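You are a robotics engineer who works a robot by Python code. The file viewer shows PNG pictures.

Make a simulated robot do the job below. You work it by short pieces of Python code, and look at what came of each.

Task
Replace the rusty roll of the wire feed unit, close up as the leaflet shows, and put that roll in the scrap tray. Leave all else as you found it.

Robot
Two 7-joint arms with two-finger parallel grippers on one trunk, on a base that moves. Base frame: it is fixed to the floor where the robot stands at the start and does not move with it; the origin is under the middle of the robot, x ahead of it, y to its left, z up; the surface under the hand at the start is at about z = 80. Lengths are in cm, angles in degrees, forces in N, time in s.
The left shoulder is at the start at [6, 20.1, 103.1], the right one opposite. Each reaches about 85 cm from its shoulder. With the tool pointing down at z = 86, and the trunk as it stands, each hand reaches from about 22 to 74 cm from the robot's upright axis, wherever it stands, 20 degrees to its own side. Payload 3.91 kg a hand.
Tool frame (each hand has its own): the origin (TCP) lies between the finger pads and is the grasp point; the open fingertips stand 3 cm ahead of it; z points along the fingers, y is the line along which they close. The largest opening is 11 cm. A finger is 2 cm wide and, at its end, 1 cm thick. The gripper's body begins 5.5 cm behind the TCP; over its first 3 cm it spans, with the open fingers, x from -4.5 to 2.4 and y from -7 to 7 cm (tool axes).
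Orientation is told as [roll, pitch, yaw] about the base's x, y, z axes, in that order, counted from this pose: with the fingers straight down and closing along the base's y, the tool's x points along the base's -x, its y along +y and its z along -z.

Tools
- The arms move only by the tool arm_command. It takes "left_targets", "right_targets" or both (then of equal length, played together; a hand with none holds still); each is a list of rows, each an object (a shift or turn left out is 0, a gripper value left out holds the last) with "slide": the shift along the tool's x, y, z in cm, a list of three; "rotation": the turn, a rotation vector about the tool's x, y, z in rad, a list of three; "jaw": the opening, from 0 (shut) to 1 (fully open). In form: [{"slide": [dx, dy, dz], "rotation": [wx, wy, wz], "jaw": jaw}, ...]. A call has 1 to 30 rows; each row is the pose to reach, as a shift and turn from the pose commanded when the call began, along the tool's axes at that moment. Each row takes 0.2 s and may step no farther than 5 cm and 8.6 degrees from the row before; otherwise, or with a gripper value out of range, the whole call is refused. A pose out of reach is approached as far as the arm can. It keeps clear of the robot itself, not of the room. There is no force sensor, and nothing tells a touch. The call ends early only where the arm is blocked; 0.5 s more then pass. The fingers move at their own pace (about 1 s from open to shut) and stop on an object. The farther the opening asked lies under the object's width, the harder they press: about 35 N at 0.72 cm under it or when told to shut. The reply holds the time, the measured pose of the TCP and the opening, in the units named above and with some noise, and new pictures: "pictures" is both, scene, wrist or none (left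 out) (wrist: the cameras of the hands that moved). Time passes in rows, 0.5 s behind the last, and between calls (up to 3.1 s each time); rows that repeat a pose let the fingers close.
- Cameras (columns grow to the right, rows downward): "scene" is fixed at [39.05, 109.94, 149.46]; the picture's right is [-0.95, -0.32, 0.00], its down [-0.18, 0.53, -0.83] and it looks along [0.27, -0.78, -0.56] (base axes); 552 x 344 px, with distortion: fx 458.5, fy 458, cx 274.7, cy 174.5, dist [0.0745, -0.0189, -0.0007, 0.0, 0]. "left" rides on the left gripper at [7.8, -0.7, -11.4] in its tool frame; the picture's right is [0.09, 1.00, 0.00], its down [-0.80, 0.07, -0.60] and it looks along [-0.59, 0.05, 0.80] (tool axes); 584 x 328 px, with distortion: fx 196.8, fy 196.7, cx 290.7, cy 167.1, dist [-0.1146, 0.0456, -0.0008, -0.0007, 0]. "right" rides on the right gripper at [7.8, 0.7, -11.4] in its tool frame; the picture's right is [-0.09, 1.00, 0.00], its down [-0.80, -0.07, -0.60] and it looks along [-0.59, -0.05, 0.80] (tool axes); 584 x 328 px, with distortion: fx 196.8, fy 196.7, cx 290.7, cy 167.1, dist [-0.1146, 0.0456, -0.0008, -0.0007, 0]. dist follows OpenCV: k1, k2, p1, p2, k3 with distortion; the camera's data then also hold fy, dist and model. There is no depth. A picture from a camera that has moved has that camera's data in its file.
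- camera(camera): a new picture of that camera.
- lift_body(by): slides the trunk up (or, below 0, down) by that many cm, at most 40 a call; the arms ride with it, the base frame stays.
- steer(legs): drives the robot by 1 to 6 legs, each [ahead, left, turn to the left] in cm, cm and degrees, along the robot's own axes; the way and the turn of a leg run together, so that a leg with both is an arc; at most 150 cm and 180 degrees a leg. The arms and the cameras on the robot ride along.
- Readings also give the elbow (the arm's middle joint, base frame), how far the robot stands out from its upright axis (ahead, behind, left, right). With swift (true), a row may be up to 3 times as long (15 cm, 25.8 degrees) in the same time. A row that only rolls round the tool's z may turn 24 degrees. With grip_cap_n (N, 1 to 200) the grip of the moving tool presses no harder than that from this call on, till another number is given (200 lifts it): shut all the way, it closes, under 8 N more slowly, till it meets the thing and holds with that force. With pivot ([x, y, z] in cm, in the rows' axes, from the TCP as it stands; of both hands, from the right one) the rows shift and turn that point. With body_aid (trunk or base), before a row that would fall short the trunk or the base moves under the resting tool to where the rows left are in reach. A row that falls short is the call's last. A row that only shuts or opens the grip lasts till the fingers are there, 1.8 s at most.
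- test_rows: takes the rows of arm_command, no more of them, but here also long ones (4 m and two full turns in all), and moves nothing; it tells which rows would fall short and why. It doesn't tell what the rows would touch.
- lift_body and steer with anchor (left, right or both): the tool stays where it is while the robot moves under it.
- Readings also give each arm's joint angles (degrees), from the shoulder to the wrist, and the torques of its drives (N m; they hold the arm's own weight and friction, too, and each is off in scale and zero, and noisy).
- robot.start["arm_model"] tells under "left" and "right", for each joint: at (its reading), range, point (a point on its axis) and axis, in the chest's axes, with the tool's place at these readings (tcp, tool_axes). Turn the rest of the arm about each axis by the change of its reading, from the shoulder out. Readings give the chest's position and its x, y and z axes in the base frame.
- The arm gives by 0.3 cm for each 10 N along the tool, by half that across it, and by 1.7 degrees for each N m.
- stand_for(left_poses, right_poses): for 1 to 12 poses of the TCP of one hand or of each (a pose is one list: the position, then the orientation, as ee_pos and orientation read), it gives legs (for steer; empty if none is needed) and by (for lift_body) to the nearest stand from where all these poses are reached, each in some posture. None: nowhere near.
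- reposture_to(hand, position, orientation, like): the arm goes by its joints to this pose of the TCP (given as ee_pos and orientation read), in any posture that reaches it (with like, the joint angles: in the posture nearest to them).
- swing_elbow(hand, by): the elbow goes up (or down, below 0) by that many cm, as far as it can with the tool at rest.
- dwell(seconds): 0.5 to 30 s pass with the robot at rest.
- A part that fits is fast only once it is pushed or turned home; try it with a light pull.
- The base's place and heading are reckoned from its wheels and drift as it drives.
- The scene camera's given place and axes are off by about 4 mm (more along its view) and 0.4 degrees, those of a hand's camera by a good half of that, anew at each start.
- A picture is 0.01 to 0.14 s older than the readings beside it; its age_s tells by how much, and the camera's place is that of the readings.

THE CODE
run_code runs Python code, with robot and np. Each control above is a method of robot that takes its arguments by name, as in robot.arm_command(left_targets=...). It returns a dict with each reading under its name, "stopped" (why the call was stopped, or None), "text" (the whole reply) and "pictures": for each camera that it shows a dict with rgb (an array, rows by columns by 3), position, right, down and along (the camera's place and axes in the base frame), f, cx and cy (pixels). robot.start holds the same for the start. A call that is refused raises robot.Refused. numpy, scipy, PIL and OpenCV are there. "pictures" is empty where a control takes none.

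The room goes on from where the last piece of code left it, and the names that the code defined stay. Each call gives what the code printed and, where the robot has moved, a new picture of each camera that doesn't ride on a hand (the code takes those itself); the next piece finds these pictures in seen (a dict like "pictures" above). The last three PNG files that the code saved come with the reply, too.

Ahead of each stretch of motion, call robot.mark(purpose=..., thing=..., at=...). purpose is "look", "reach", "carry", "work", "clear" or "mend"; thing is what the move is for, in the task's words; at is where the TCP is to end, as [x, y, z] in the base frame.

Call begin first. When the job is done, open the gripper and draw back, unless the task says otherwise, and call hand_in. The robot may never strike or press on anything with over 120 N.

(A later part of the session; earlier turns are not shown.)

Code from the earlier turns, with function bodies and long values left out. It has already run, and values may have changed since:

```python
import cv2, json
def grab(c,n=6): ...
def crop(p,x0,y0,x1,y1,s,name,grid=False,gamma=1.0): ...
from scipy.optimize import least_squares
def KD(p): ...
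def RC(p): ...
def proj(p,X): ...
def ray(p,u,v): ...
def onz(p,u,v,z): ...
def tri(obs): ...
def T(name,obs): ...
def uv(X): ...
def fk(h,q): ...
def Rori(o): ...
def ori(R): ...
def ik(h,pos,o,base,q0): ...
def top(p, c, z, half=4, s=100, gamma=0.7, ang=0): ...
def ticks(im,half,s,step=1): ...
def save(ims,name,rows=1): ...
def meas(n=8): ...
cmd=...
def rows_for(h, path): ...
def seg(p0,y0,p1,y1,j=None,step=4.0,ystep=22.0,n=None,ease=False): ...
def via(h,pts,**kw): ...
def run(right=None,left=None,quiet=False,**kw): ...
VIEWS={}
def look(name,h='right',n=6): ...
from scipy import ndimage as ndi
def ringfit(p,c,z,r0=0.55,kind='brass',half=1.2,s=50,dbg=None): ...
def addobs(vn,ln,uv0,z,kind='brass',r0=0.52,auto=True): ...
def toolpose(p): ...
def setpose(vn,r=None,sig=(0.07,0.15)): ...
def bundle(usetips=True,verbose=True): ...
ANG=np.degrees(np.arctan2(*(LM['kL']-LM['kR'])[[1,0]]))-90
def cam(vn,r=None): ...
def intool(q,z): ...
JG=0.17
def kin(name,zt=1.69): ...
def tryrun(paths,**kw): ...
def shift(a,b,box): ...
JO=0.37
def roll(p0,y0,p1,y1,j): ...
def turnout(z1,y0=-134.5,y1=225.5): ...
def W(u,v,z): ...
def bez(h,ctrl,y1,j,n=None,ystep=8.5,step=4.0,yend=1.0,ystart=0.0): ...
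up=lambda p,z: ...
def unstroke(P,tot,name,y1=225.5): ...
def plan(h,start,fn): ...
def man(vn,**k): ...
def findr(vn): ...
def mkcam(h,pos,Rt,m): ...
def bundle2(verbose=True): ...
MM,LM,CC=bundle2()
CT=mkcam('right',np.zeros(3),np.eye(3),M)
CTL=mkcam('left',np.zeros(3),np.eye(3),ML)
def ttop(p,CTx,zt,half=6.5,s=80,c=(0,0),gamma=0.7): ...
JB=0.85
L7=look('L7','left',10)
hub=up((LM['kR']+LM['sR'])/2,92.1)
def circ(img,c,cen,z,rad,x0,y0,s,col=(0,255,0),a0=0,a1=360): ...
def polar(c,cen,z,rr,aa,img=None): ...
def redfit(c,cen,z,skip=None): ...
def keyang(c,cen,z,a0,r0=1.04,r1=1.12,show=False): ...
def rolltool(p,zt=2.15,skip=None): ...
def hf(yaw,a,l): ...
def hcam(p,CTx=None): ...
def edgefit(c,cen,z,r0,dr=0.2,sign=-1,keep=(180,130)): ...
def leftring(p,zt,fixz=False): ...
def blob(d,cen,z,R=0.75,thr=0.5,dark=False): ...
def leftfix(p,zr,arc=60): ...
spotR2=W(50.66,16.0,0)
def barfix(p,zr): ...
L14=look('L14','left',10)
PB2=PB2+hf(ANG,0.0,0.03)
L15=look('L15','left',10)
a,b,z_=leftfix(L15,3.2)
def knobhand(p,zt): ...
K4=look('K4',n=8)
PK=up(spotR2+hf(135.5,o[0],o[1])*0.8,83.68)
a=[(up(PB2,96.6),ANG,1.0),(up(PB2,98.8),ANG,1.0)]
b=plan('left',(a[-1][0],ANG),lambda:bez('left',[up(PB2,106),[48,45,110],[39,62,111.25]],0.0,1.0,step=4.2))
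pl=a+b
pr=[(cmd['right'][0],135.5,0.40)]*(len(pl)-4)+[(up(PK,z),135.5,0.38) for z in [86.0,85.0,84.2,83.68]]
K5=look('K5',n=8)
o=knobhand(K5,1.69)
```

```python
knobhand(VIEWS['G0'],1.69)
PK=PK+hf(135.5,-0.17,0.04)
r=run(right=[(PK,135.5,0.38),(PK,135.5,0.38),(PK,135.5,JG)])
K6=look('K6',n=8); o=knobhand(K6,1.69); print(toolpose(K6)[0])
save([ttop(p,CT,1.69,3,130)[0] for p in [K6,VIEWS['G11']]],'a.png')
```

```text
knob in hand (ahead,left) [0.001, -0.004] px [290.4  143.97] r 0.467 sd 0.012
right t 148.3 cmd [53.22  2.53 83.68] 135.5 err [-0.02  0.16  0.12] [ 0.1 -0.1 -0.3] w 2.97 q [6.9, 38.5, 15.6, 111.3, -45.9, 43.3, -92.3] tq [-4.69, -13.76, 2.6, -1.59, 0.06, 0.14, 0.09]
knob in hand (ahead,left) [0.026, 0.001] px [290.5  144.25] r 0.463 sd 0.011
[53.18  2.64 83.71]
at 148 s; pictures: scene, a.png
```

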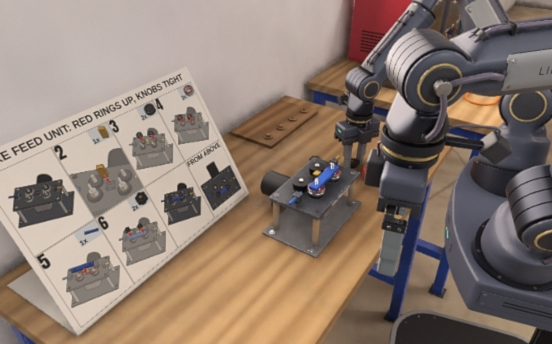

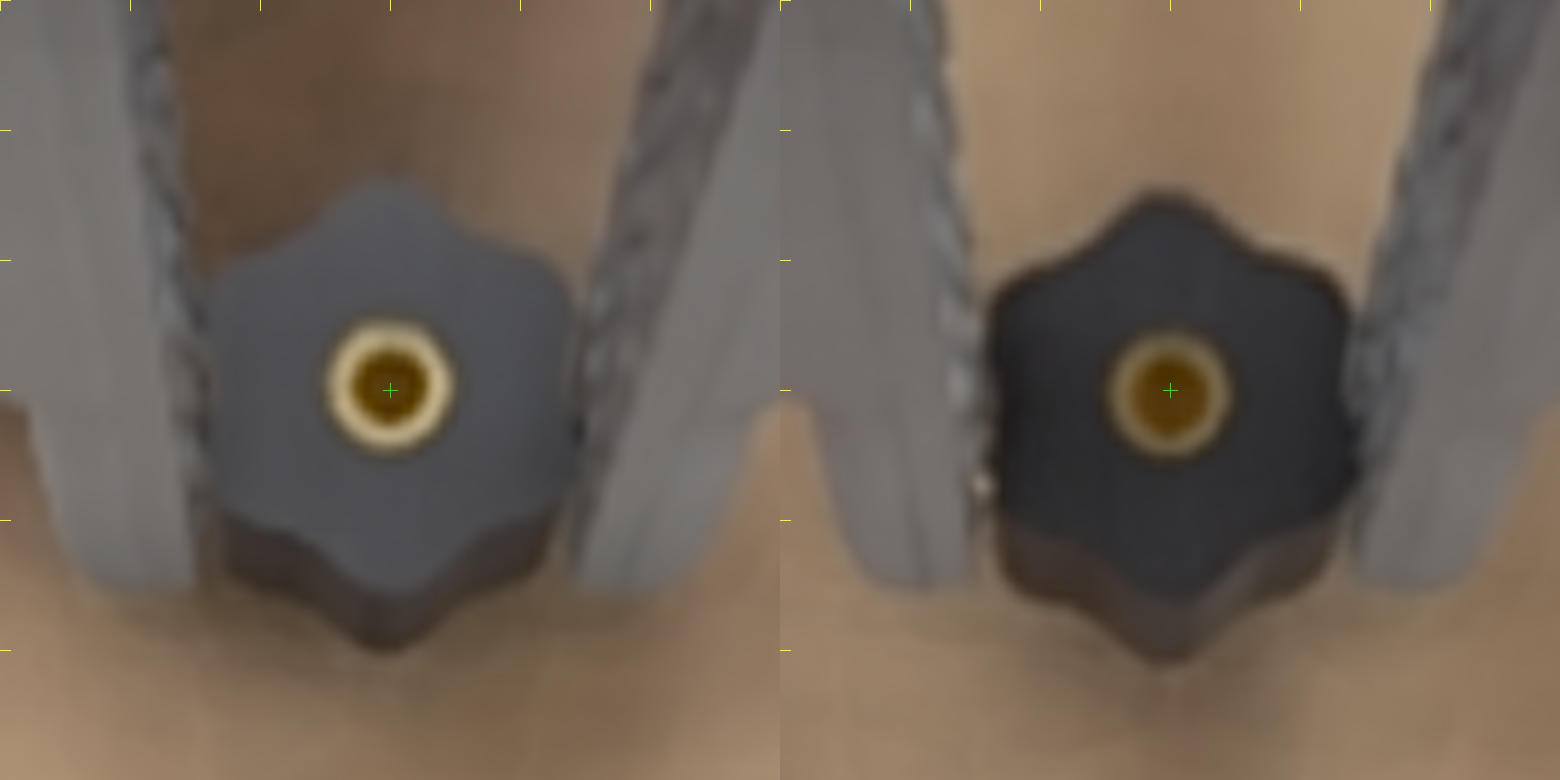

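```python
PR=np.array([54.77,24.72,96.45])
robot.mark(purpose='carry',thing='right knob',at=[float(PR[0]),float(PR[1]),97.0])
a=[(up(PK,85.5),135.5,JG),(up(PK,88.5),135.5,JG)]
b=plan('right',(a[-1][0],135.5),lambda:bez('right',[up(PK,102),up(PK,102),up(PR,103),up(PR,99.3)],225.5,JG))
print([tuple(uv(p[0]).round(1).tolist()) for p in b])
r=run(right=a+b+[(up(PR,98.3),225.5,JG)])
K7=look('K7',n=10); knobhand(K7,1.69)
def tcpz(vn):
    r=findr(vn); return (toolpose(VIEWS[vn])[0][2]+r['right_ee_pos'][2])/2
def lmhand(vn,X,axis):
    # expected place of landmark X in the hand frame when the hand is on the axis
    y=np.radians(VIEWS[vn]['cmd'][2]); d=X[:2]-axis[:2]
    return np.array([d[0]*np.cos(y)+d[1]*np.sin(y),-d[0]*np.sin(y)+d[1]*np.cos(y)])
def align(ref,cur,X,axis,half=0.9,s=40):
    c0=lmhand(ref,X,axis)
    A=top(hcam(VIEWS[ref]),c0,X[2]-tcpz(ref),half,s,0.7).astype(np.float32).mean(2)
    B=top(hcam(VIEWS[cur]),c0,X[2]-tcpz(cur),half+0.6,s,0.7).astype(np.float32).mean(2)
    res=cv2.matchTemplate(B,A,cv2.TM_CCOEFF_NORMED); iy,ix=np.unravel_index(res.argmax(),res.shape); m=(B.shape[0]-A.shape[0])/2
    return np.array([-(iy-m)/s,-(ix-m)/s]),float(res.max())
for ref in ['G5','G6','G7','G9']:
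    print(ref,'knob',knobhand(VIEWS[ref],1.69),[ (k,)+tuple(align(ref,'K7',LM[k],hub,h)) for k,h in (('pR',0.9),('g',1.0))])
save([crop(VIEWS[v],230,40,370,170,6,'t.png',10,0.7) for v in ['G9','K7']],'a.png')
```

```text
[(50.8, 15.9, 91.5), (50.8, 16.1, 94.4), (50.7, 16.8, 97.3), (50.3, 18.6, 99.6), (49.9, 21.2, 100.8), (49.3, 24.0, 101.4), (48.8, 26.9, 101.7), (48.2, 29.8, 101.7), (47.7, 32.7, 101.4), (47.1, 35.6, 100.9), (46.7, 37.8, 99.3)]
right t 152.0 cmd [54.77 24.72 98.3 ] 225.5 err [0.08 0.35 0.04] [ 0.   0.  -0.1] w 2.97 q [-12.9, 50.0, 40.7, 83.1, -45.0, 78.1, -160.4] tq [-5.06, -16.44, 4.28, -3.98, 0.02, 0.15, 0.06]
knob in hand (ahead,left) [0.027, 0.004] px [290.53 144.26] r 0.466 sd 0.011
knob in hand (ahead,left) [-0.014, -0.0] px [290.44 143.8 ] r 0.475 sd 0.014
G5 knob [-0.01 -0.  ] [('pR', array([0.28, 0.23]), 0.9729841351509094), ('g', array([0.3 , 0.23]), 0.9574149250984192)]
knob in hand (ahead,left) [-0.005, -0.005] px [290.39 143.91] r 0.47 sd 0.014
G6 knob [-0. -0.] [('pR', array([0.28, 0.2 ]), 0.9829981923103333), ('g', array([0.28, 0.2 ]), 0.9609440565109253)]
knob in hand (ahead,left) [0.061, -0.002] px [290.5  144.64] r 0.463 sd 0.016
G7 knob [ 0.06 -0.  ] [('pR', array([0.17, 0.2 ]), 0.9762047529220581), ('g', array([0.2, 0.2]), 0.9581745862960815)]
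knob in hand (ahead,left) [-0.033, -0.001] px [290.4  143.58] r 0.473 sd 0.016
G9 knob [-0.03 -0.  ] [('pR', array([0.25, 0.23]), 0.9898747205734253), ('g', array([0.28, 0.23]), 0.9564567804336548)]
at 152 s; pictures: scene, t.png, a.png
```

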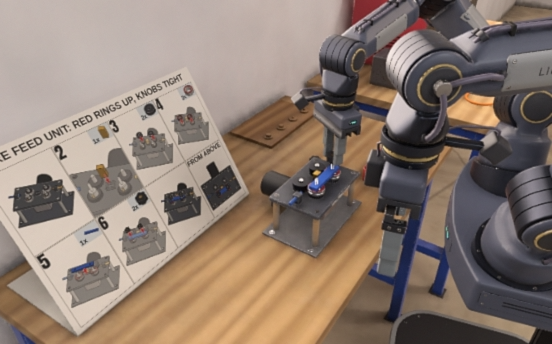

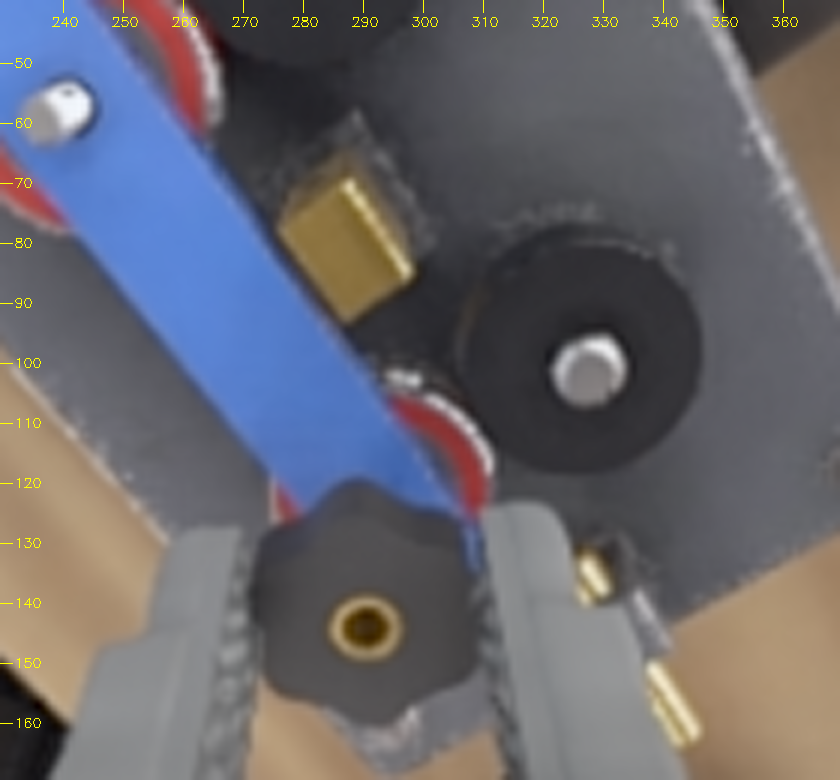

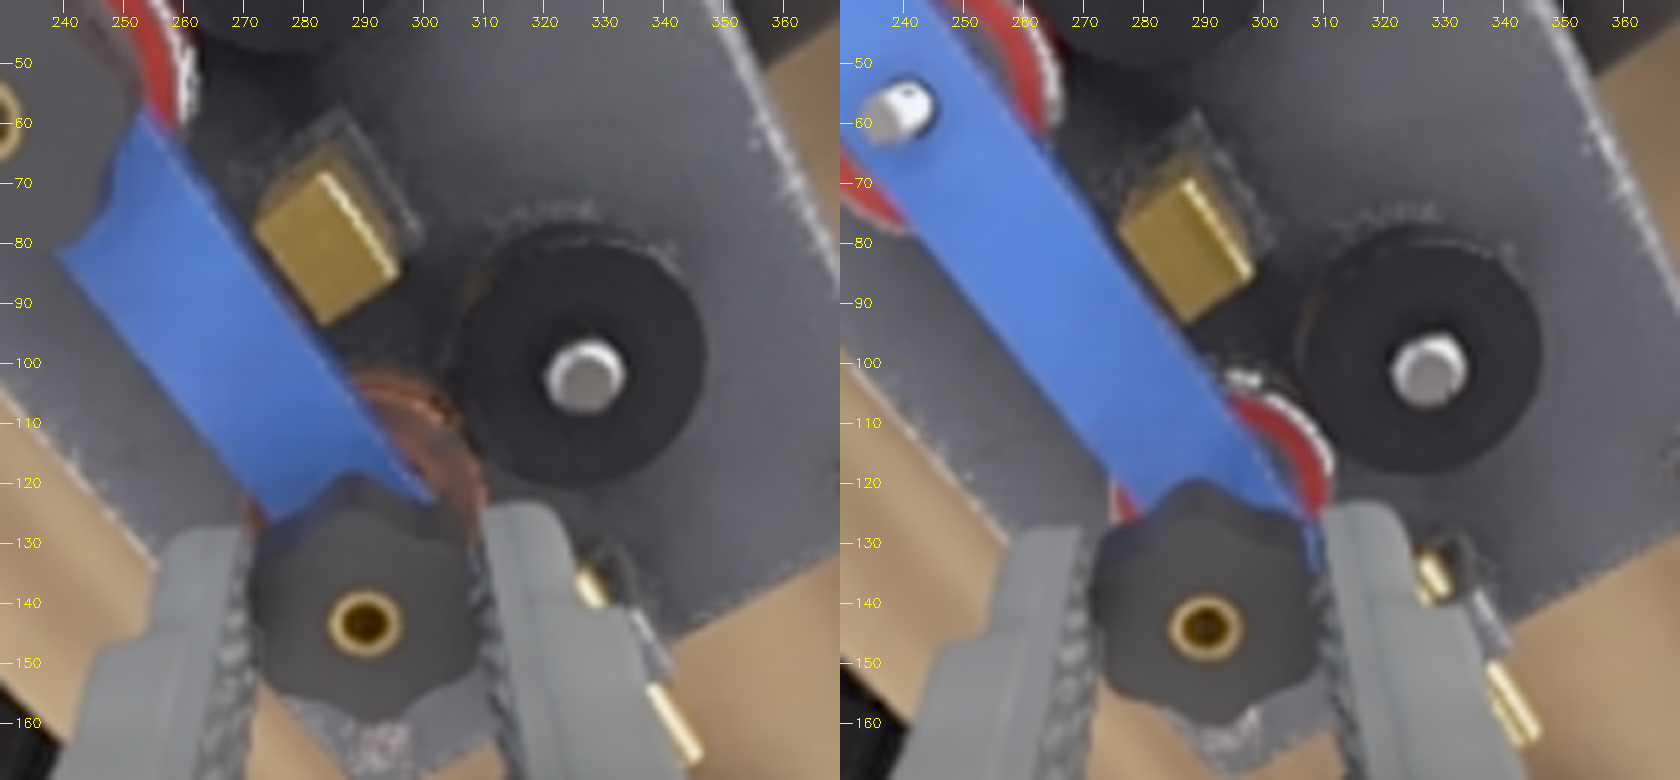

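```python
def studoff(cur,refs,lms,axis):
    k=knobhand(VIEWS[cur],1.69); out=[]
    for ref in refs:
        kr=KREF.setdefault(ref,None)
        if kr is None: kr=KREF[ref]=knobhand(VIEWS[ref],1.69)
        for l,h in lms:
            o,cc=align(ref,cur,LM[l],axis,h,50)
            if cc>0.9: out.append(o+kr-k)
    out=np.array(out); print('stud - knob',out.mean(0).round(3).tolist(),'sd',out.std(0).round(3).tolist(),len(out),'z',round(tcpz(cur),2)); return out.mean(0)
KREF={}
PR2=PR+hf(225.5,0.23,0.21)*0.55
r=run(right=[(up(PR2,98.15),225.5,JG),(up(PR2,98.1),225.5,JG)])
K8=look('K8',n=10); o=studoff('K8',['G5','G6','G7','G9'],(('pR',0.9),('g',1.0)),hub)
```

```text
right t 152.7 cmd [54.76 24.55 98.1 ] 225.5 err [0.17 0.19 0.15] [ 0.   0.  -0.1] w 2.97 q [-12.5, 49.8, 40.7, 83.6, -45.1, 77.8, -160.6] tq [-5.45, -15.42, 4.17, -3.51, -0.04, 0.0, 0.1]
knob in hand (ahead,left) [0.026, -0.004] px [290.43 144.26] r 0.465 sd 0.011
knob in hand (ahead,left) [-0.014, -0.0] px [290.44 143.8 ] r 0.475 sd 0.014
knob in hand (ahead,left) [-0.005, -0.005] px [290.39 143.91] r 0.47 sd 0.014
knob in hand (ahead,left) [0.061, -0.002] px [290.5  144.64] r 0.463 sd 0.016
knob in hand (ahead,left) [-0.033, -0.001] px [290.4  143.58] r 0.473 sd 0.016
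stud - knob [0.061, -0.06] sd [0.021, 0.013] 8 z 98.22
at 153 s; pictures: scene
```

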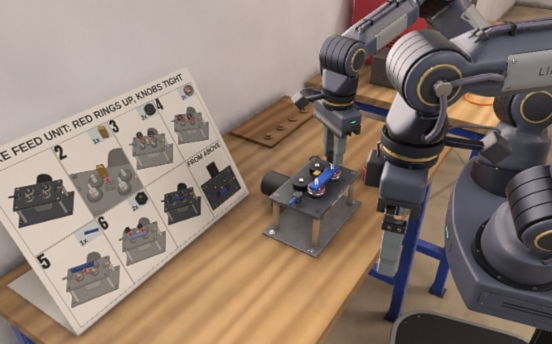

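```python
PR2=PR2+hf(225.5,*o)*0.8
r=run(right=[(up(PR2,z),225.5,JG) for z in [98.0,97.8,97.6,97.35]])
K9=look('K9',n=8); o=studoff('K9',['G5','G6','G7','G9'],(('pR',0.9),('g',1.0)),hub)
_=crop(K9,230,60,370,170,7,'a.png',10,0.7)
```

```text
right t 154.0 cmd [54.7  24.55 97.35] 225.5 err [0.03 0.18 0.13] [ 0.2 -0.2 -0.2] w 2.97 q [-12.1, 49.8, 40.5, 85.0, -45.6, 76.2, -159.9] tq [-5.08, -15.18, 3.74, -1.71, 0.41, 0.88, 0.11]
knob in hand (ahead,left) [0.029, 0.001] px [290.5  144.28] r 0.464 sd 0.013
stud - knob [-0.059, -0.015] sd [0.015, 0.015] 8 z 97.42
at 154 s; pictures: scene, a.png
```

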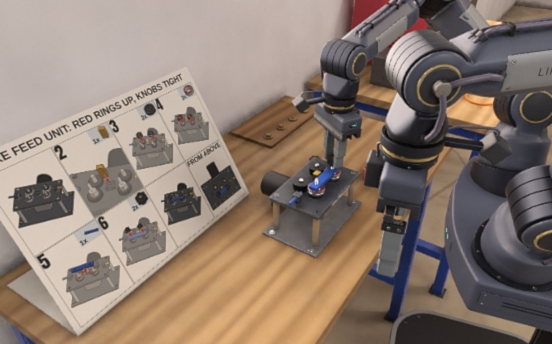

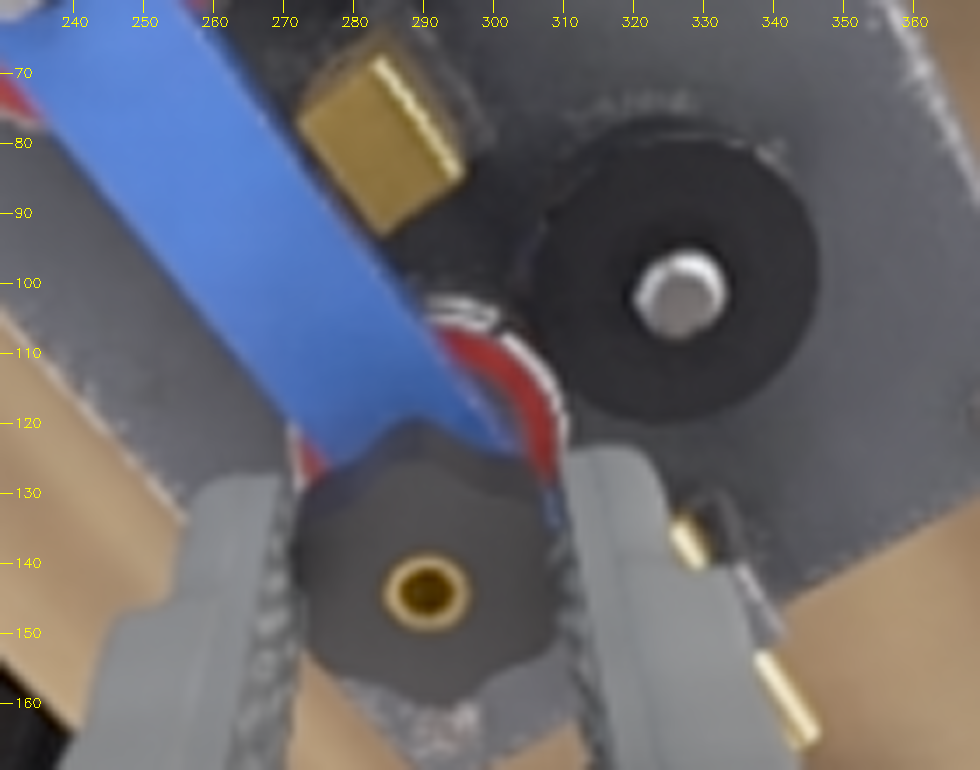

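```python
PR=np.array([54.76,24.70,96.45])
robot.mark(purpose='work',thing='right knob',at=[float(x) for x in PR])
r=run(right=[(up((PR+PR2)/2,97.1),225.5,JG),(up(PR,96.9),225.5,JG),(up(PR,96.7),225.5,JG)])
K10=look('K10',n=6); o=studoff('K10',['G5','G6','G7','G9'],(('pR',0.9),('g',1.0)),hub)
```

```text
right t 154.8 cmd [54.76 24.7  96.7 ] 225.5 err [0.01 0.01 0.27] [ 0.1 -0.2 -0.2] w 2.97 q [-12.1, 50.3, 40.2, 85.0, -45.8, 75.8, -159.9] tq [-4.37, -13.11, 3.03, -0.38, 0.7, 0.83, 0.14]
knob in hand (ahead,left) [0.007, 0.006] px [290.53 144.03] r 0.464 sd 0.012
stud - knob [0.028, -0.015] sd [0.02, 0.015] 8 z 97.05
at 155 s; pictures: scene
```

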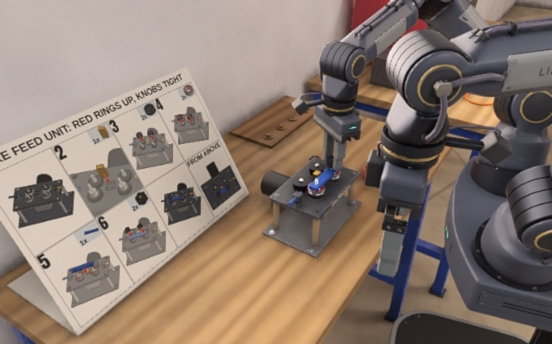

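```python
r=run(right=roll(up(PR,96.7),225.5,up(PR,96.62),-134.5,JG)); tin=360
K11=look('K11',n=4); knobhand(K11,1.69); print(tcpz('K11'))
r=run(right=[(up(PR,97.2),-134.5,JG)])
K12=look('K12',n=4); print(tcpz('K12'),shift('K11','K12',(290,60,345,115)))
_=crop(K12,200,40,400,190,5,'a.png',10,0.7)
```

```text
right t 158.5 cmd [54.76 24.7  96.62] -134.5 err [ 0.   -0.01  0.43] [-0.1 -0.2  0.2] w 2.97 q [-61.6, 50.3, -39.8, 85.0, 13.8, 63.8, 157.8] tq [-4.87, -12.08, -0.76, -3.53, 0.41, 0.47, 0.14]
knob in hand (ahead,left) [-0.0, 0.007] px [290.54 143.95] r 0.456 sd 0.016
96.96946901119023
right t 158.9 cmd [54.76 24.7  97.2 ] -134.5 err [ 0.   -0.02 -0.15] [ 0.  -0.1  0.2] w 2.97 q [-61.7, 50.2, -39.9, 85.2, 13.8, 63.8, 157.8] tq [-5.98, -18.51, -2.32, -6.2, -0.13, 0.8, 0.13]
96.97140954699972 (array([-0.01, -0.04], dtype=float32), 0.997)
at 159 s; pictures: scene, a.png
```

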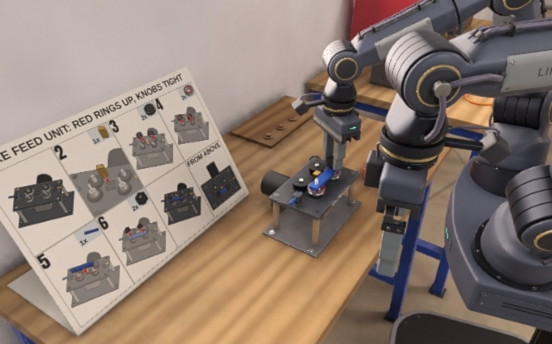

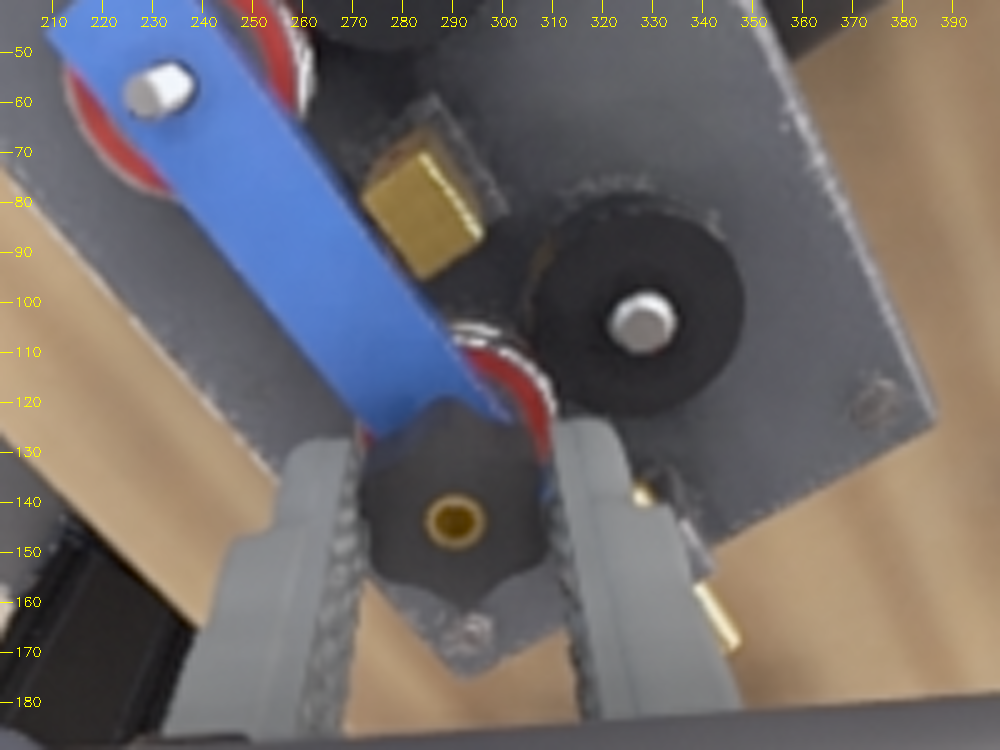

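```python
def windback(P,z,y1=225.5):
    y=cmd['right'][2]; z1=up(P,z)
    r=run(right=[(z1,y,JG),(z1,y,JO)]+roll(z1,y,z1,y1,JO)); assert not r['stopped']; return r
def turnin(P,z,y1,grip=False,ystep=23.0):
    y=cmd['right'][2]; p0=cmd['right'][0].copy()
    r=run(right=([(p0,y,JG)] if grip else [])+seg(p0,y,up(P,z),y1,JG,ystep=ystep)); assert not r['stopped']; return r
for z in [96.88,96.78]:
    windback(PR,z); r=turnin(PR,z-0.13,-134.5,True); tin+=360
    K=look(f'K{tin}',n=4); knobhand(K,1.69); print(tin,tcpz(f'K{tin}'))
    if abs(r['right_joint torques'][6]-0.1)>0.15: break
_=crop(K,200,40,400,190,5,'a.png',10,0.7)
```

```text
right t 163.3 cmd [54.76 24.7  96.88] 225.5 err [0.04 0.   0.14] [ 0.1  0.3 -0.2] w 4.05 q [-11.6, 50.7, 40.9, 84.8, -46.0, 76.2, -159.9] tq [-4.96, -15.86, 4.03, -3.3, -0.02, 0.01, 0.14]
right t 167.6 cmd [54.76 24.7  96.75] -134.5 err [ 0.06 -0.07  0.15] [-0.1  0.1 -0.6] w 2.98 q [-61.0, 50.3, -39.1, 84.7, 13.4, 64.1, 158.7] tq [-4.65, -13.71, -1.3, -5.2, 0.34, -0.48, 0.09]
knob in hand (ahead,left) [-0.081, 0.005] px [290.43 143.04] r 0.465 sd 0.012
720 96.89262214269148
right t 171.8 cmd [54.76 24.7  96.78] 225.5 err [0.1  0.07 0.16] [0.1 0.  0.2] w 4.05 q [-11.3, 51.0, 41.4, 84.8, -46.6, 76.3, -160.0] tq [-5.28, -16.32, 4.65, -3.79, 0.13, 0.11, 0.07]
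right t 176.1 cmd [54.76 24.7  96.65] -134.5 err [0.16 0.13 0.13] [ 0.2 -0.1 -0.5] w 2.96 q [-61.0, 50.1, -39.0, 85.2, 13.3, 63.3, 158.7] tq [-4.33, -14.49, -2.14, -4.55, -0.3, 0.59, 0.13]
knob in hand (ahead,left) [0.036, 0.002] px [290.53 144.36] r 0.461 sd 0.013
1080 96.68891069618121
at 176 s; pictures: scene, a.png
```

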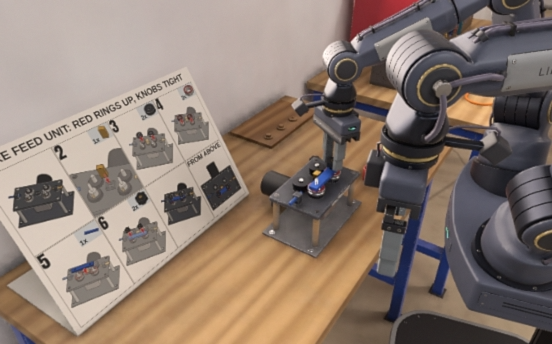

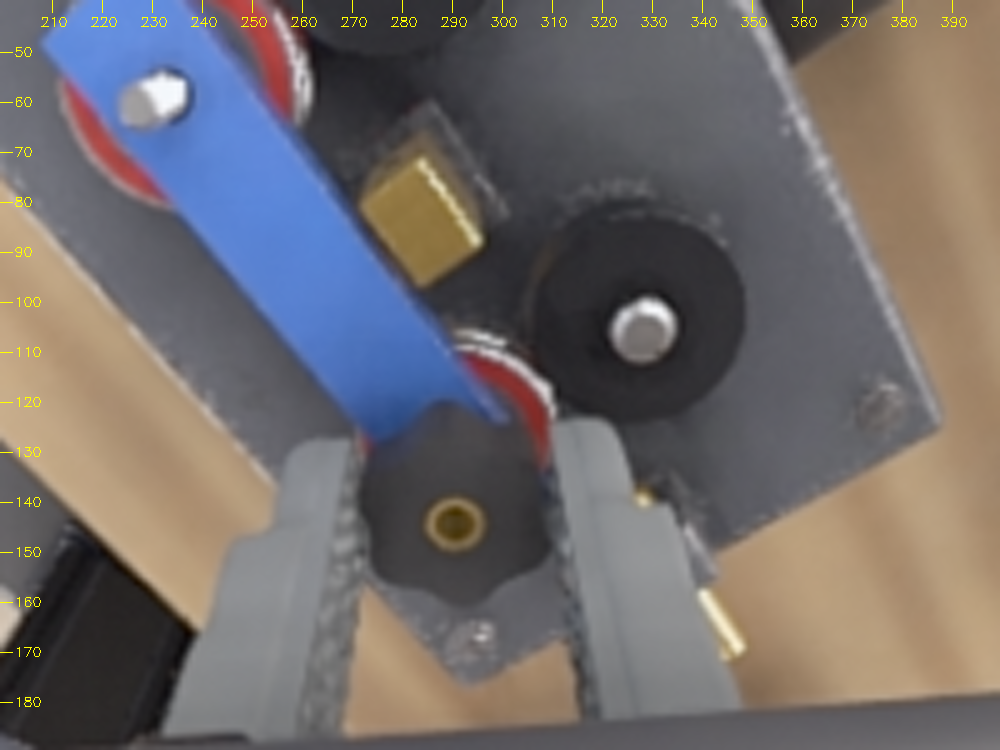

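```python
import io,contextlib
def kheight(cur,refs,lms,axis):
    with contextlib.redirect_stdout(io.StringIO()): o=studoff(cur,refs,lms,axis)
    return round(tcpz(cur)-o[0]/0.58,3),round(tcpz(cur),3)
for n_,t in [('G5',630),('G6',990),('G7',1350),('K10',None),('K11',-360),('K720',-720),('K1080',-1080)]:
    print(n_,t,kheight(n_,['G5','G6','G7'],(('pR',0.9),('g',1.0)),hub))
```

```text
G5 630 (np.float64(96.733), np.float64(96.724))
G6 990 (np.float64(96.853), np.float64(96.851))
G7 1350 (np.float64(96.933), np.float64(96.95))
K10 None (np.float64(96.987), np.float64(97.05))
K11 -360 (np.float64(96.876), np.float64(96.969))
K720 -720 (np.float64(96.775), np.float64(96.893))
K1080 -1080 (np.float64(96.618), np.float64(96.689))
at 176 s; pictures: none, as the robot has not moved
```

```python
def tq(r): return r['right_joint torques'][6]
def yerr(r): return (r['right_orientation'][2]-cmd['right'][2]+180)%360-180
windback(PR,96.6)
r=turnin(PR,96.52,225.5-220,True); t=220
while abs(tq(r)-0.11)<0.12 and t<360:
    t=min(t+46,360); r=turnin(PR,96.6-0.1*t/360-0.03,225.5-t)
print('turned',t,'torque',tq(r),'yaw err',yerr(r),r['right_grip_width'])
K=look('K13',n=4); knobhand(K,1.69)
save([ttop(K,CT,1.69,3,130)[0]],'a.png')
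```

```text
right t 180.4 cmd [54.76 24.7  96.6 ] 225.5 err [-0.03 -0.05  0.15] [0.1 0.1 0.2] w 4.07 q [-11.2, 51.1, 41.4, 85.3, -46.8, 76.0, -159.5] tq [-5.82, -16.06, 4.78, -3.26, 0.13, -0.02, 0.07]
right t 183.5 cmd [54.76 24.7  96.52] 5.5 err [ 0.01 -0.06  0.21] [ 0.1  0.1 -0.2] w 3.01 q [-39.6, 44.0, -4.6, 85.3, -14.3, 63.5, 38.6] tq [-3.04, -14.26, -0.72, -4.71, -0.57, 0.31, 0.12]
right t 184.3 cmd [54.76 24.7  96.5 ] -40.5 err [ 0.01 -0.06  0.21] [ 0.2  0.1 -0.3] w 3.01 q [-46.7, 44.9, -15.6, 85.3, -5.9, 62.5, 78.6] tq [-3.04, -14.04, -1.12, -4.63, -0.7, 0.0, 0.14]
right t 185.1 cmd [54.76 24.7  96.48] -86.5 err [ 0.01 -0.06  0.22] [ 0.2 -0.1 -0.1] w 3.01 q [-53.8, 46.8, -26.8, 85.4, 2.9, 62.1, 117.9] tq [-4.0, -13.24, -1.38, -4.92, -0.35, 0.07, 0.15]
right t 185.9 cmd [54.76 24.7  96.47] -132.5 err [-0.11  0.    0.06] [ 0.1 -0.1 -0.4] w 3.01 q [-60.5, 50.1, -38.2, 85.3, 12.7, 63.0, 157.1] tq [-2.78, -13.63, -3.19, -5.14, -0.51, -0.69, 0.16]
right t 186.3 cmd [54.76 24.7  96.47] -134.5 err [-0.11  0.    0.06] [ 0.1 -0.1 -0.2] w 3.01 q [-60.8, 50.2, -38.7, 85.4, 13.1, 63.1, 158.6] tq [-3.48, -13.63, -2.47, -4.15, -0.22, -0.26, 0.15]
turned 360 torque 0.15 yaw err -0.19999999999998863 3.01
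knob in hand (ahead,left) [-0.029, 0.003] px [290.46 143.63] r 0.464 sd 0.015
at 186 s; pictures: scene, a.png
```

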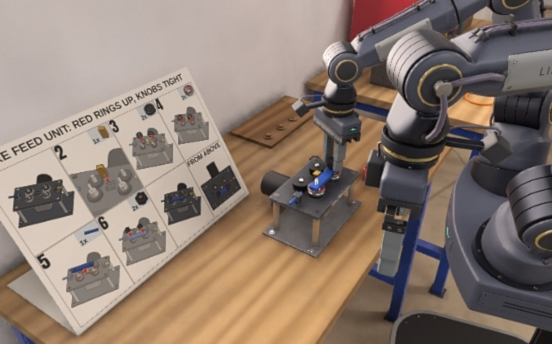

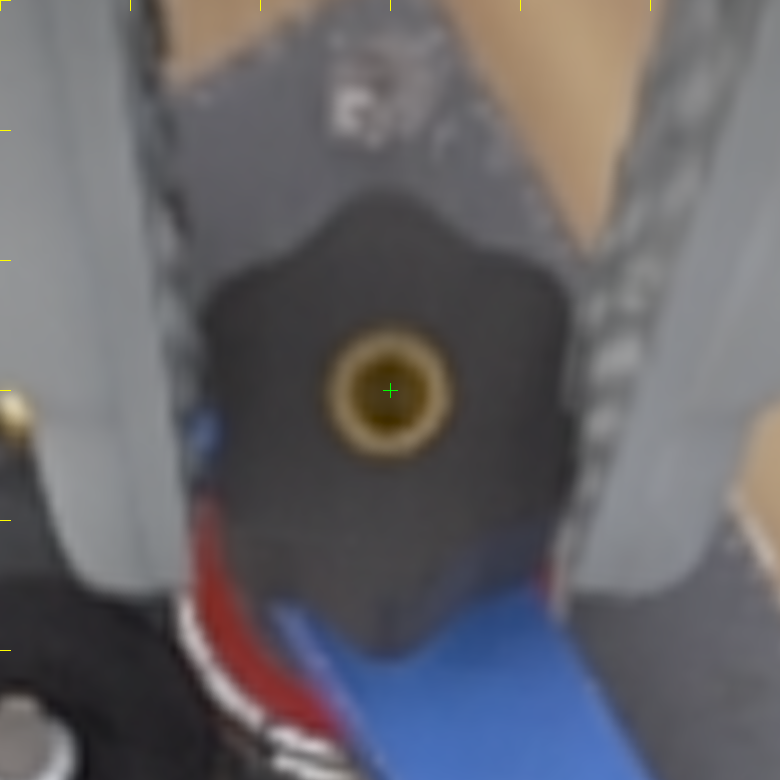

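```python
print(kheight('K13',['G5','G6','G7'],(('pR',0.9),('g',1.0)),hub))
windback(PR,96.5,165.5)
t=23; r=turnin(PR,96.48,165.5-t,True)
while abs(tq(r)-0.13)<0.12 and t<270:
    t+=23; r=turnin(PR,96.48-0.1*t/360,165.5-t)
print('turned',t,'torque',tq(r),'yaw err',yerr(r),r['right_grip_width'])
K=look('K14',n=6); knobhand(K,1.69)
save([ttop(K,CT,1.69,3,130)[0]],'a.png')
```

```text
(np.float64(96.533), np.float64(96.56))
right t 190.3 cmd [54.76 24.7  96.5 ] 165.5 err [-0.01 -0.15 -0.05] [-0.1 -0.2  0.1] w 4.11 q [-17.5, 47.7, 30.2, 85.6, -39.4, 71.2, -104.2] tq [-5.93, -15.83, 3.51, -4.37, 0.11, 0.15, 0.14]
right t 191.6 cmd [54.76 24.7  96.48] 142.5 err [ 0.07 -0.08  0.11] [-0.2  0.1  0.4] w 2.96 q [-20.5, 46.8, 25.4, 85.2, -35.8, 69.9, -83.9] tq [-5.16, -16.34, 2.94, -4.6, 0.03, 0.13, 0.38]
turned 23 torque 0.38 yaw err 0.4000000000000057 2.96
knob in hand (ahead,left) [0.065, 0.003] px [290.56 144.68] r 0.481 sd 0.013
at 192 s; pictures: scene, a.png
```

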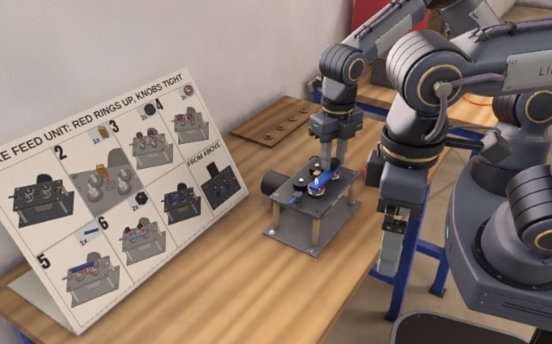

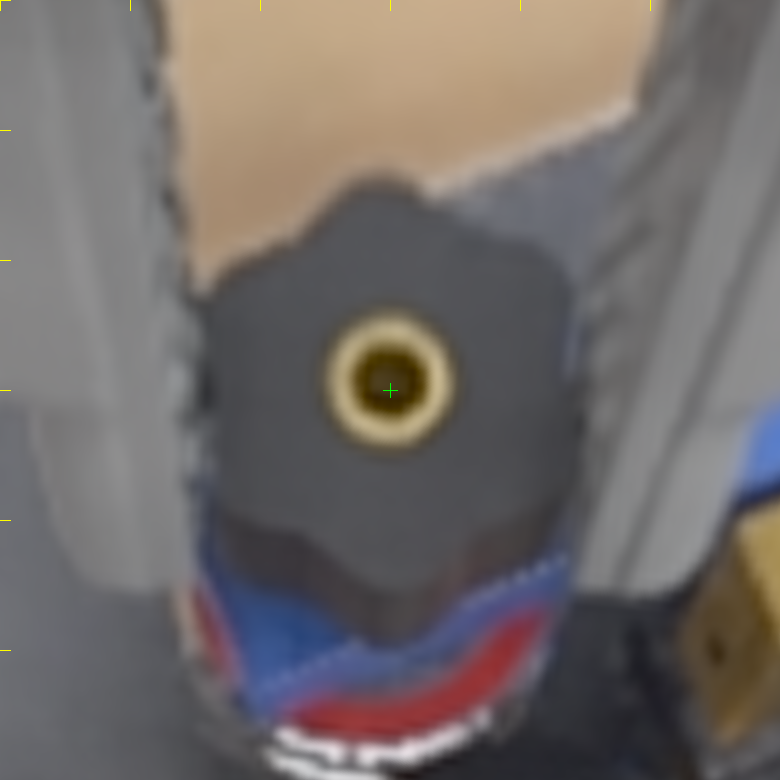

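```python
def lobeang(p,zt=1.69):
    d=hcam(p)
    with contextlib.redirect_stdout(io.StringIO()): c0=knobhand(p,zt)
    aa=np.arange(-50,50.1,2.); rr=np.arange(1.15,1.85,0.005); P_=polar(d,c0,-zt,rr,aa)
    ref=P_[:,:10].mean((0,1)); dist=np.linalg.norm(P_-ref,axis=2); g=np.gradient(ndi.gaussian_filter1d(dist,4,axis=1),axis=1); re=rr[g.argmax(1)]
    s=least_squares(lambda w:w[0]+w[1]*np.cos(np.radians(6*(aa-w[2])))-re,[1.45,0.12,0],loss='soft_l1',f_scale=0.02); return round(s.x[2],1)
print('lobe',lobeang(VIEWS['K14']),lobeang(VIEWS['K13']),lobeang(VIEWS['K6']))
y=cmd['right'][2]
r=turnin(PR,96.48,y-6)
K=look('K15',n=6); print('lobe',lobeang(K))
save([ttop(VIEWS[v],CT,1.69,3,130)[0] for v in ['K14','K15']],'a.png')
```

```text
lobe 3.1 2.3 2.0
right t 192.1 cmd [54.76 24.7  96.48] 136.5 err [ 0.06 -0.07  0.12] [-0.2  0.2 -0. ] w 2.94 q [-21.1, 46.5, 24.1, 85.2, -34.8, 69.6, -78.4] tq [-5.53, -16.29, 2.85, -4.77, 0.02, 0.15, 0.28]
lobe 8.8
at 192 s; pictures: scene, a.png
```

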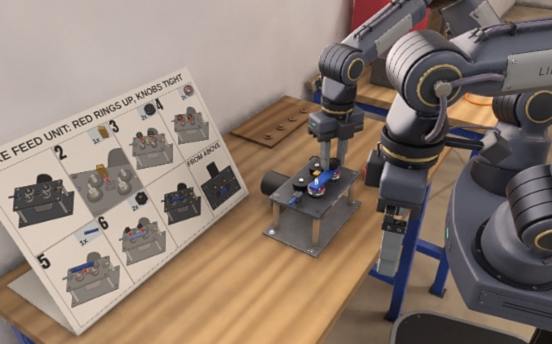

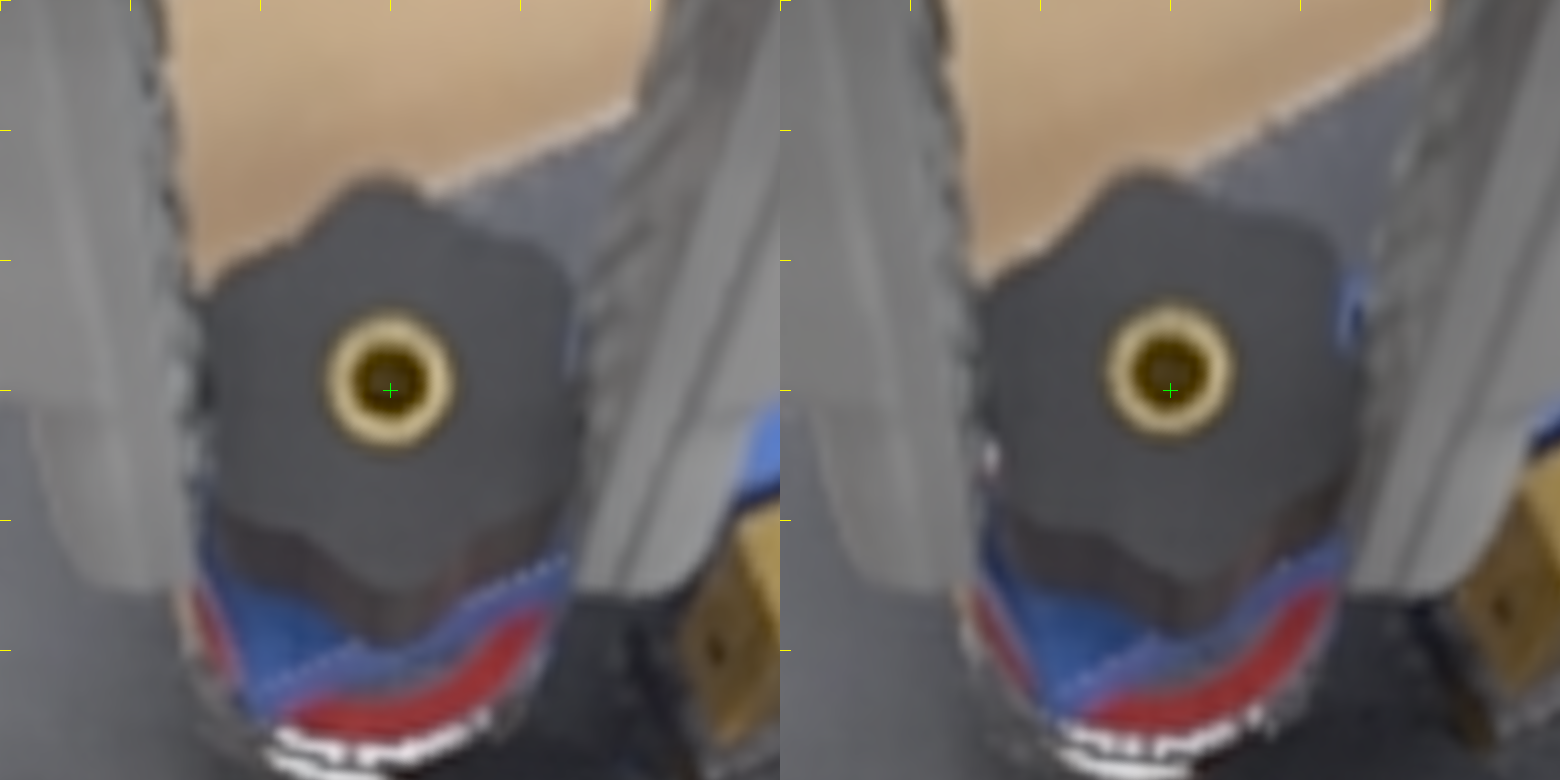

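```python
y=cmd['right'][2]
r=turnin(PR,96.48,y-16)
K=look('K16',n=6)
def absang(vn): 
    return round(ori(toolpose(VIEWS[vn])[1])[2]+lobeang(VIEWS[vn])-2.1,1)
print([ (v,lobeang(VIEWS[v]),absang(v)) for v in ['K14','K15','K16']])
save([ttop(VIEWS[v],CT,1.69,3,130)[0] for v in ['K15','K16']],'a.png')
```

```text
right t 192.7 cmd [54.76 24.7  96.48] 120.5 err [ 0.03 -0.06  0.13] [-0.3  0.4  0.7] w 2.92 q [-23.3, 46.0, 20.8, 85.0, -32.4, 68.9, -64.5] tq [-5.29, -17.67, 3.19, -5.66, 0.15, -0.14, 0.56]
[('K14', np.float64(3.1), np.float64(143.9)), ('K15', np.float64(8.8), np.float64(143.3)), ('K16', np.float64(-9.0), np.float64(110.1))]
at 193 s; pictures: scene, a.png
```

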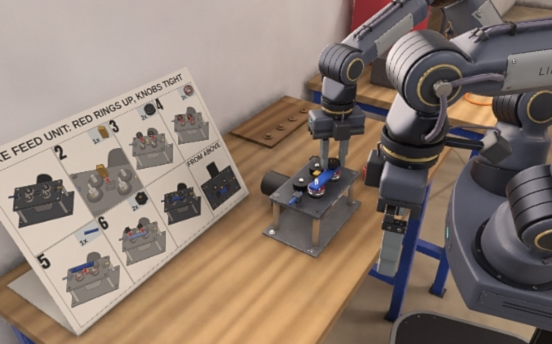

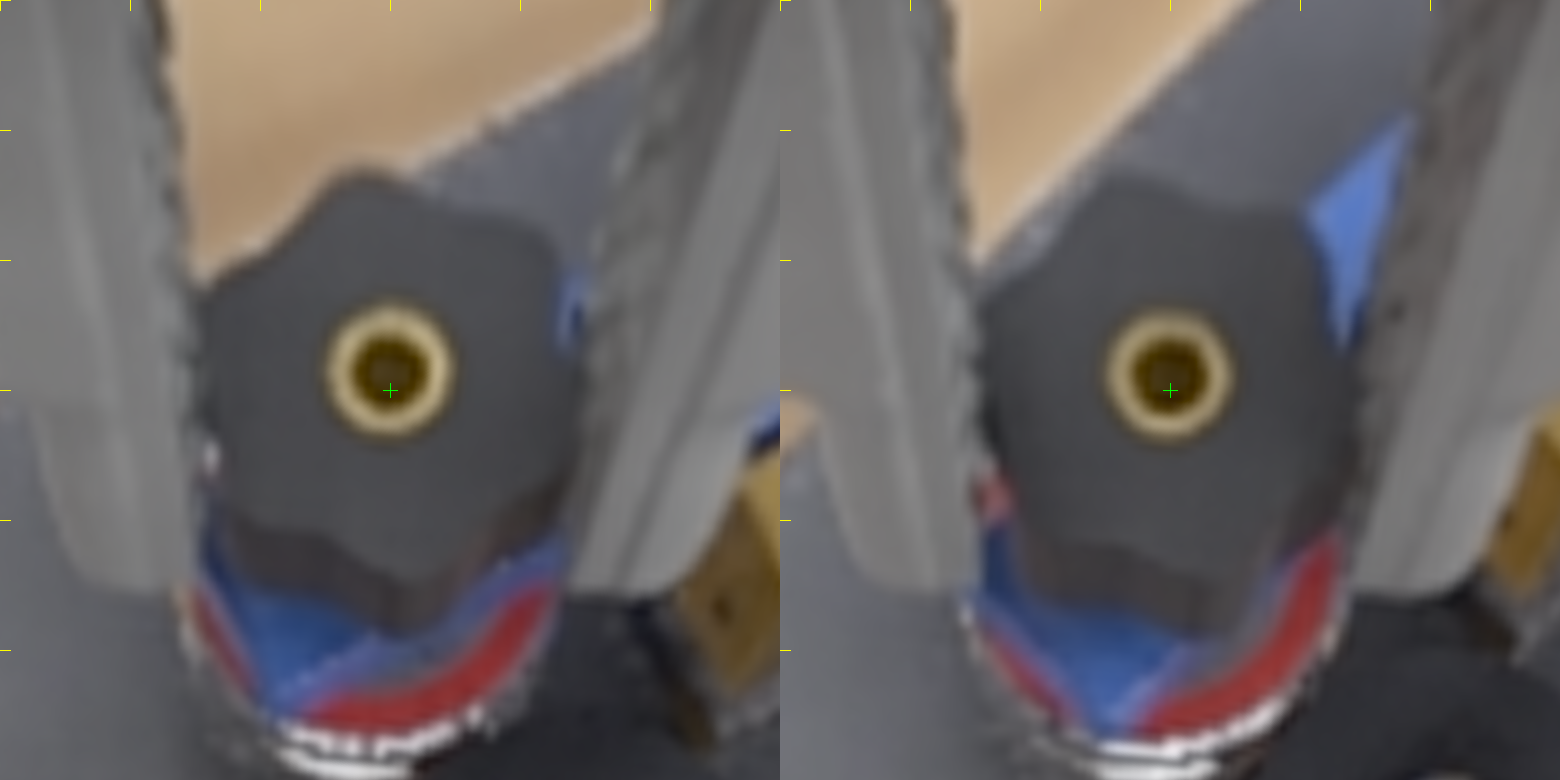

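```python
def lobeang(p,zt=1.69,show=False):
    d=hcam(p)
    with contextlib.redirect_stdout(io.StringIO()): c0=knobhand(p,zt)
    im=top(d,c0,-zt,2.2,50,0.7).astype(np.float32); G=np.sqrt(sum(ndi.gaussian_gradient_magnitude(im[...,k],1.5)**2 for k in range(3))); G=np.minimum(G,np.percentile(G,85))
    aa=np.radians(np.r_[np.arange(-60,60,1.),np.arange(130,230,1.)]); best=[]
    for a0 in np.arange(-30,30,0.25):
        r_=1.47+0.115*np.cos(6*(aa-np.radians(a0))); x=r_*np.cos(aa);y=r_*np.sin(aa)
        best.append((ndi.map_coordinates(G,[109.5-x*50,109.5-y*50],order=1).mean(),a0))
    a0=max(best)[1]
    if show:
        v=top(d,c0,-zt,2.2,90,0.6)
        for a in np.radians(np.arange(0,360,4)):
            r_=1.47+0.115*np.cos(6*(a-np.radians(a0))); cv2.circle(v,(int(198-r_*np.sin(a)*90),int(198-r_*np.cos(a)*90)),1,(0,255,0),-1)
        return a0,v
    return a0
ims=[]
for v in ['G0','G1','H0','H1','K13','K14','K15','K16']:
    a0,im=lobeang(VIEWS[v],show=True); ims.append(im); y=ori(toolpose(VIEWS[v])[1])[2]; print(v,a0,round(y,1),round((y+a0)%60,1))
save(ims,'a.png',2)
```

```text
G0 -0.5 -104.5 15.0
G1 -0.25 -44.6 15.2
H0 -0.5 -104.5 15.0
H1 -0.5 -134.1 45.4
K13 2.75 -134.7 48.1
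K14 3.0 142.9 25.9
K15 8.75 136.6 25.4
K16 15.25 121.2 16.4
at 193 s; pictures: a.png
```

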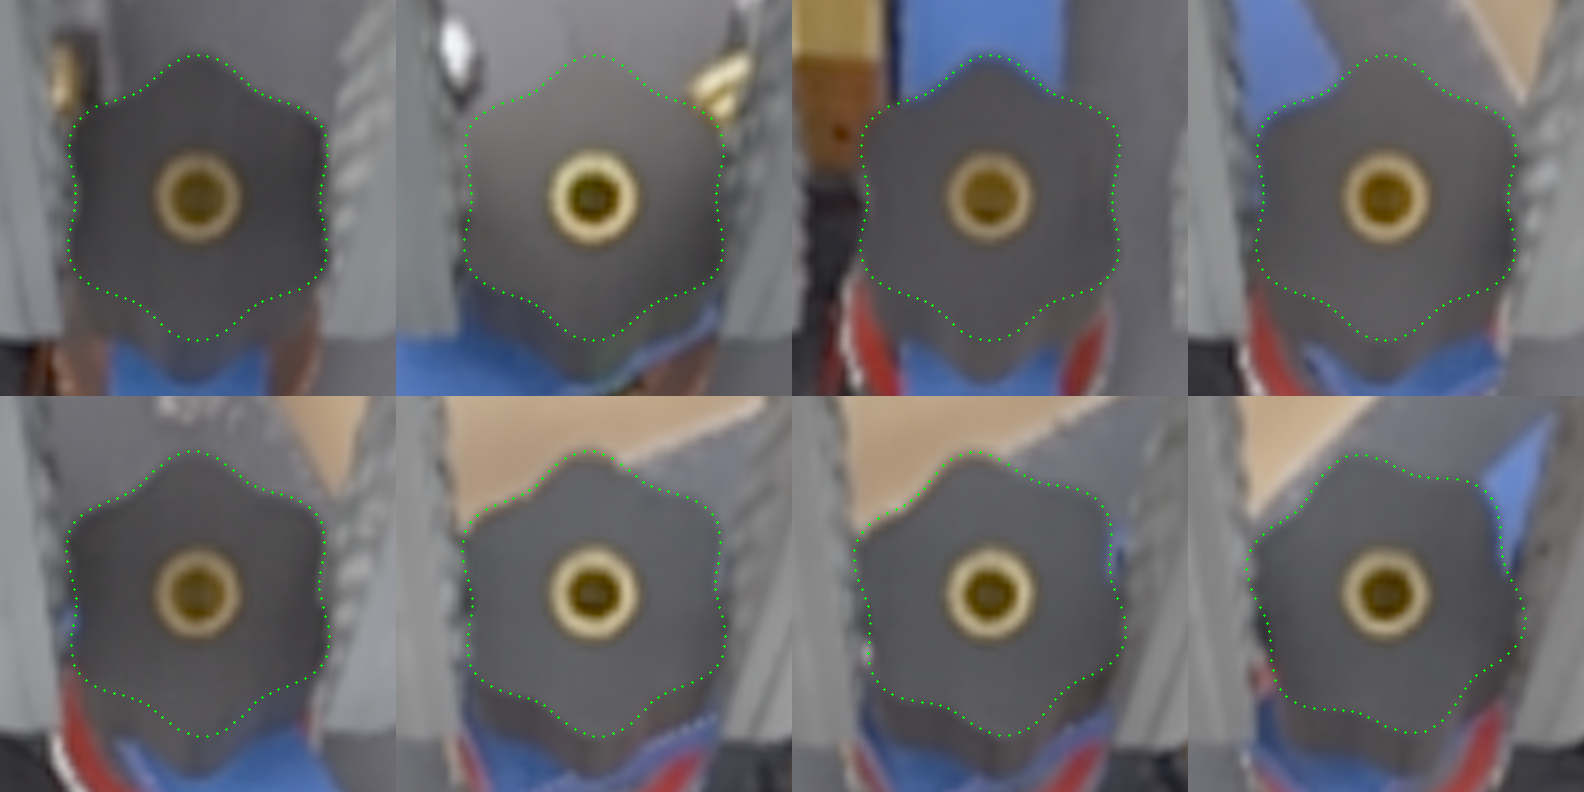

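```python
def kstate(vn):
    K=look(vn,n=6); a0=lobeang(K); y=ori(toolpose(K)[1])[2]; print(vn,'lobe in hand',a0,'abs mod 60',round((y+a0)%60,1)); return (y+a0)%60
r=turnin(PR,96.48,cmd['right'][2]-8); kstate('K17')
save([lobeang(VIEWS[v],show=True)[1] for v in ['K16','K17']],'a.png')
```

```text
right t 193.4 cmd [54.76 24.7  96.48] 112.5 err [ 0.1  -0.1  -0.02] [-0.3  0.1  0.8] w 2.93 q [-24.5, 45.7, 19.0, 85.1, -31.4, 68.3, -57.3] tq [-5.85, -16.76, 3.7, -5.16, 0.6, -0.55, 0.62]
K17 lobe in hand 17.75 abs mod 60 11.1
at 193 s; pictures: scene, a.png
```

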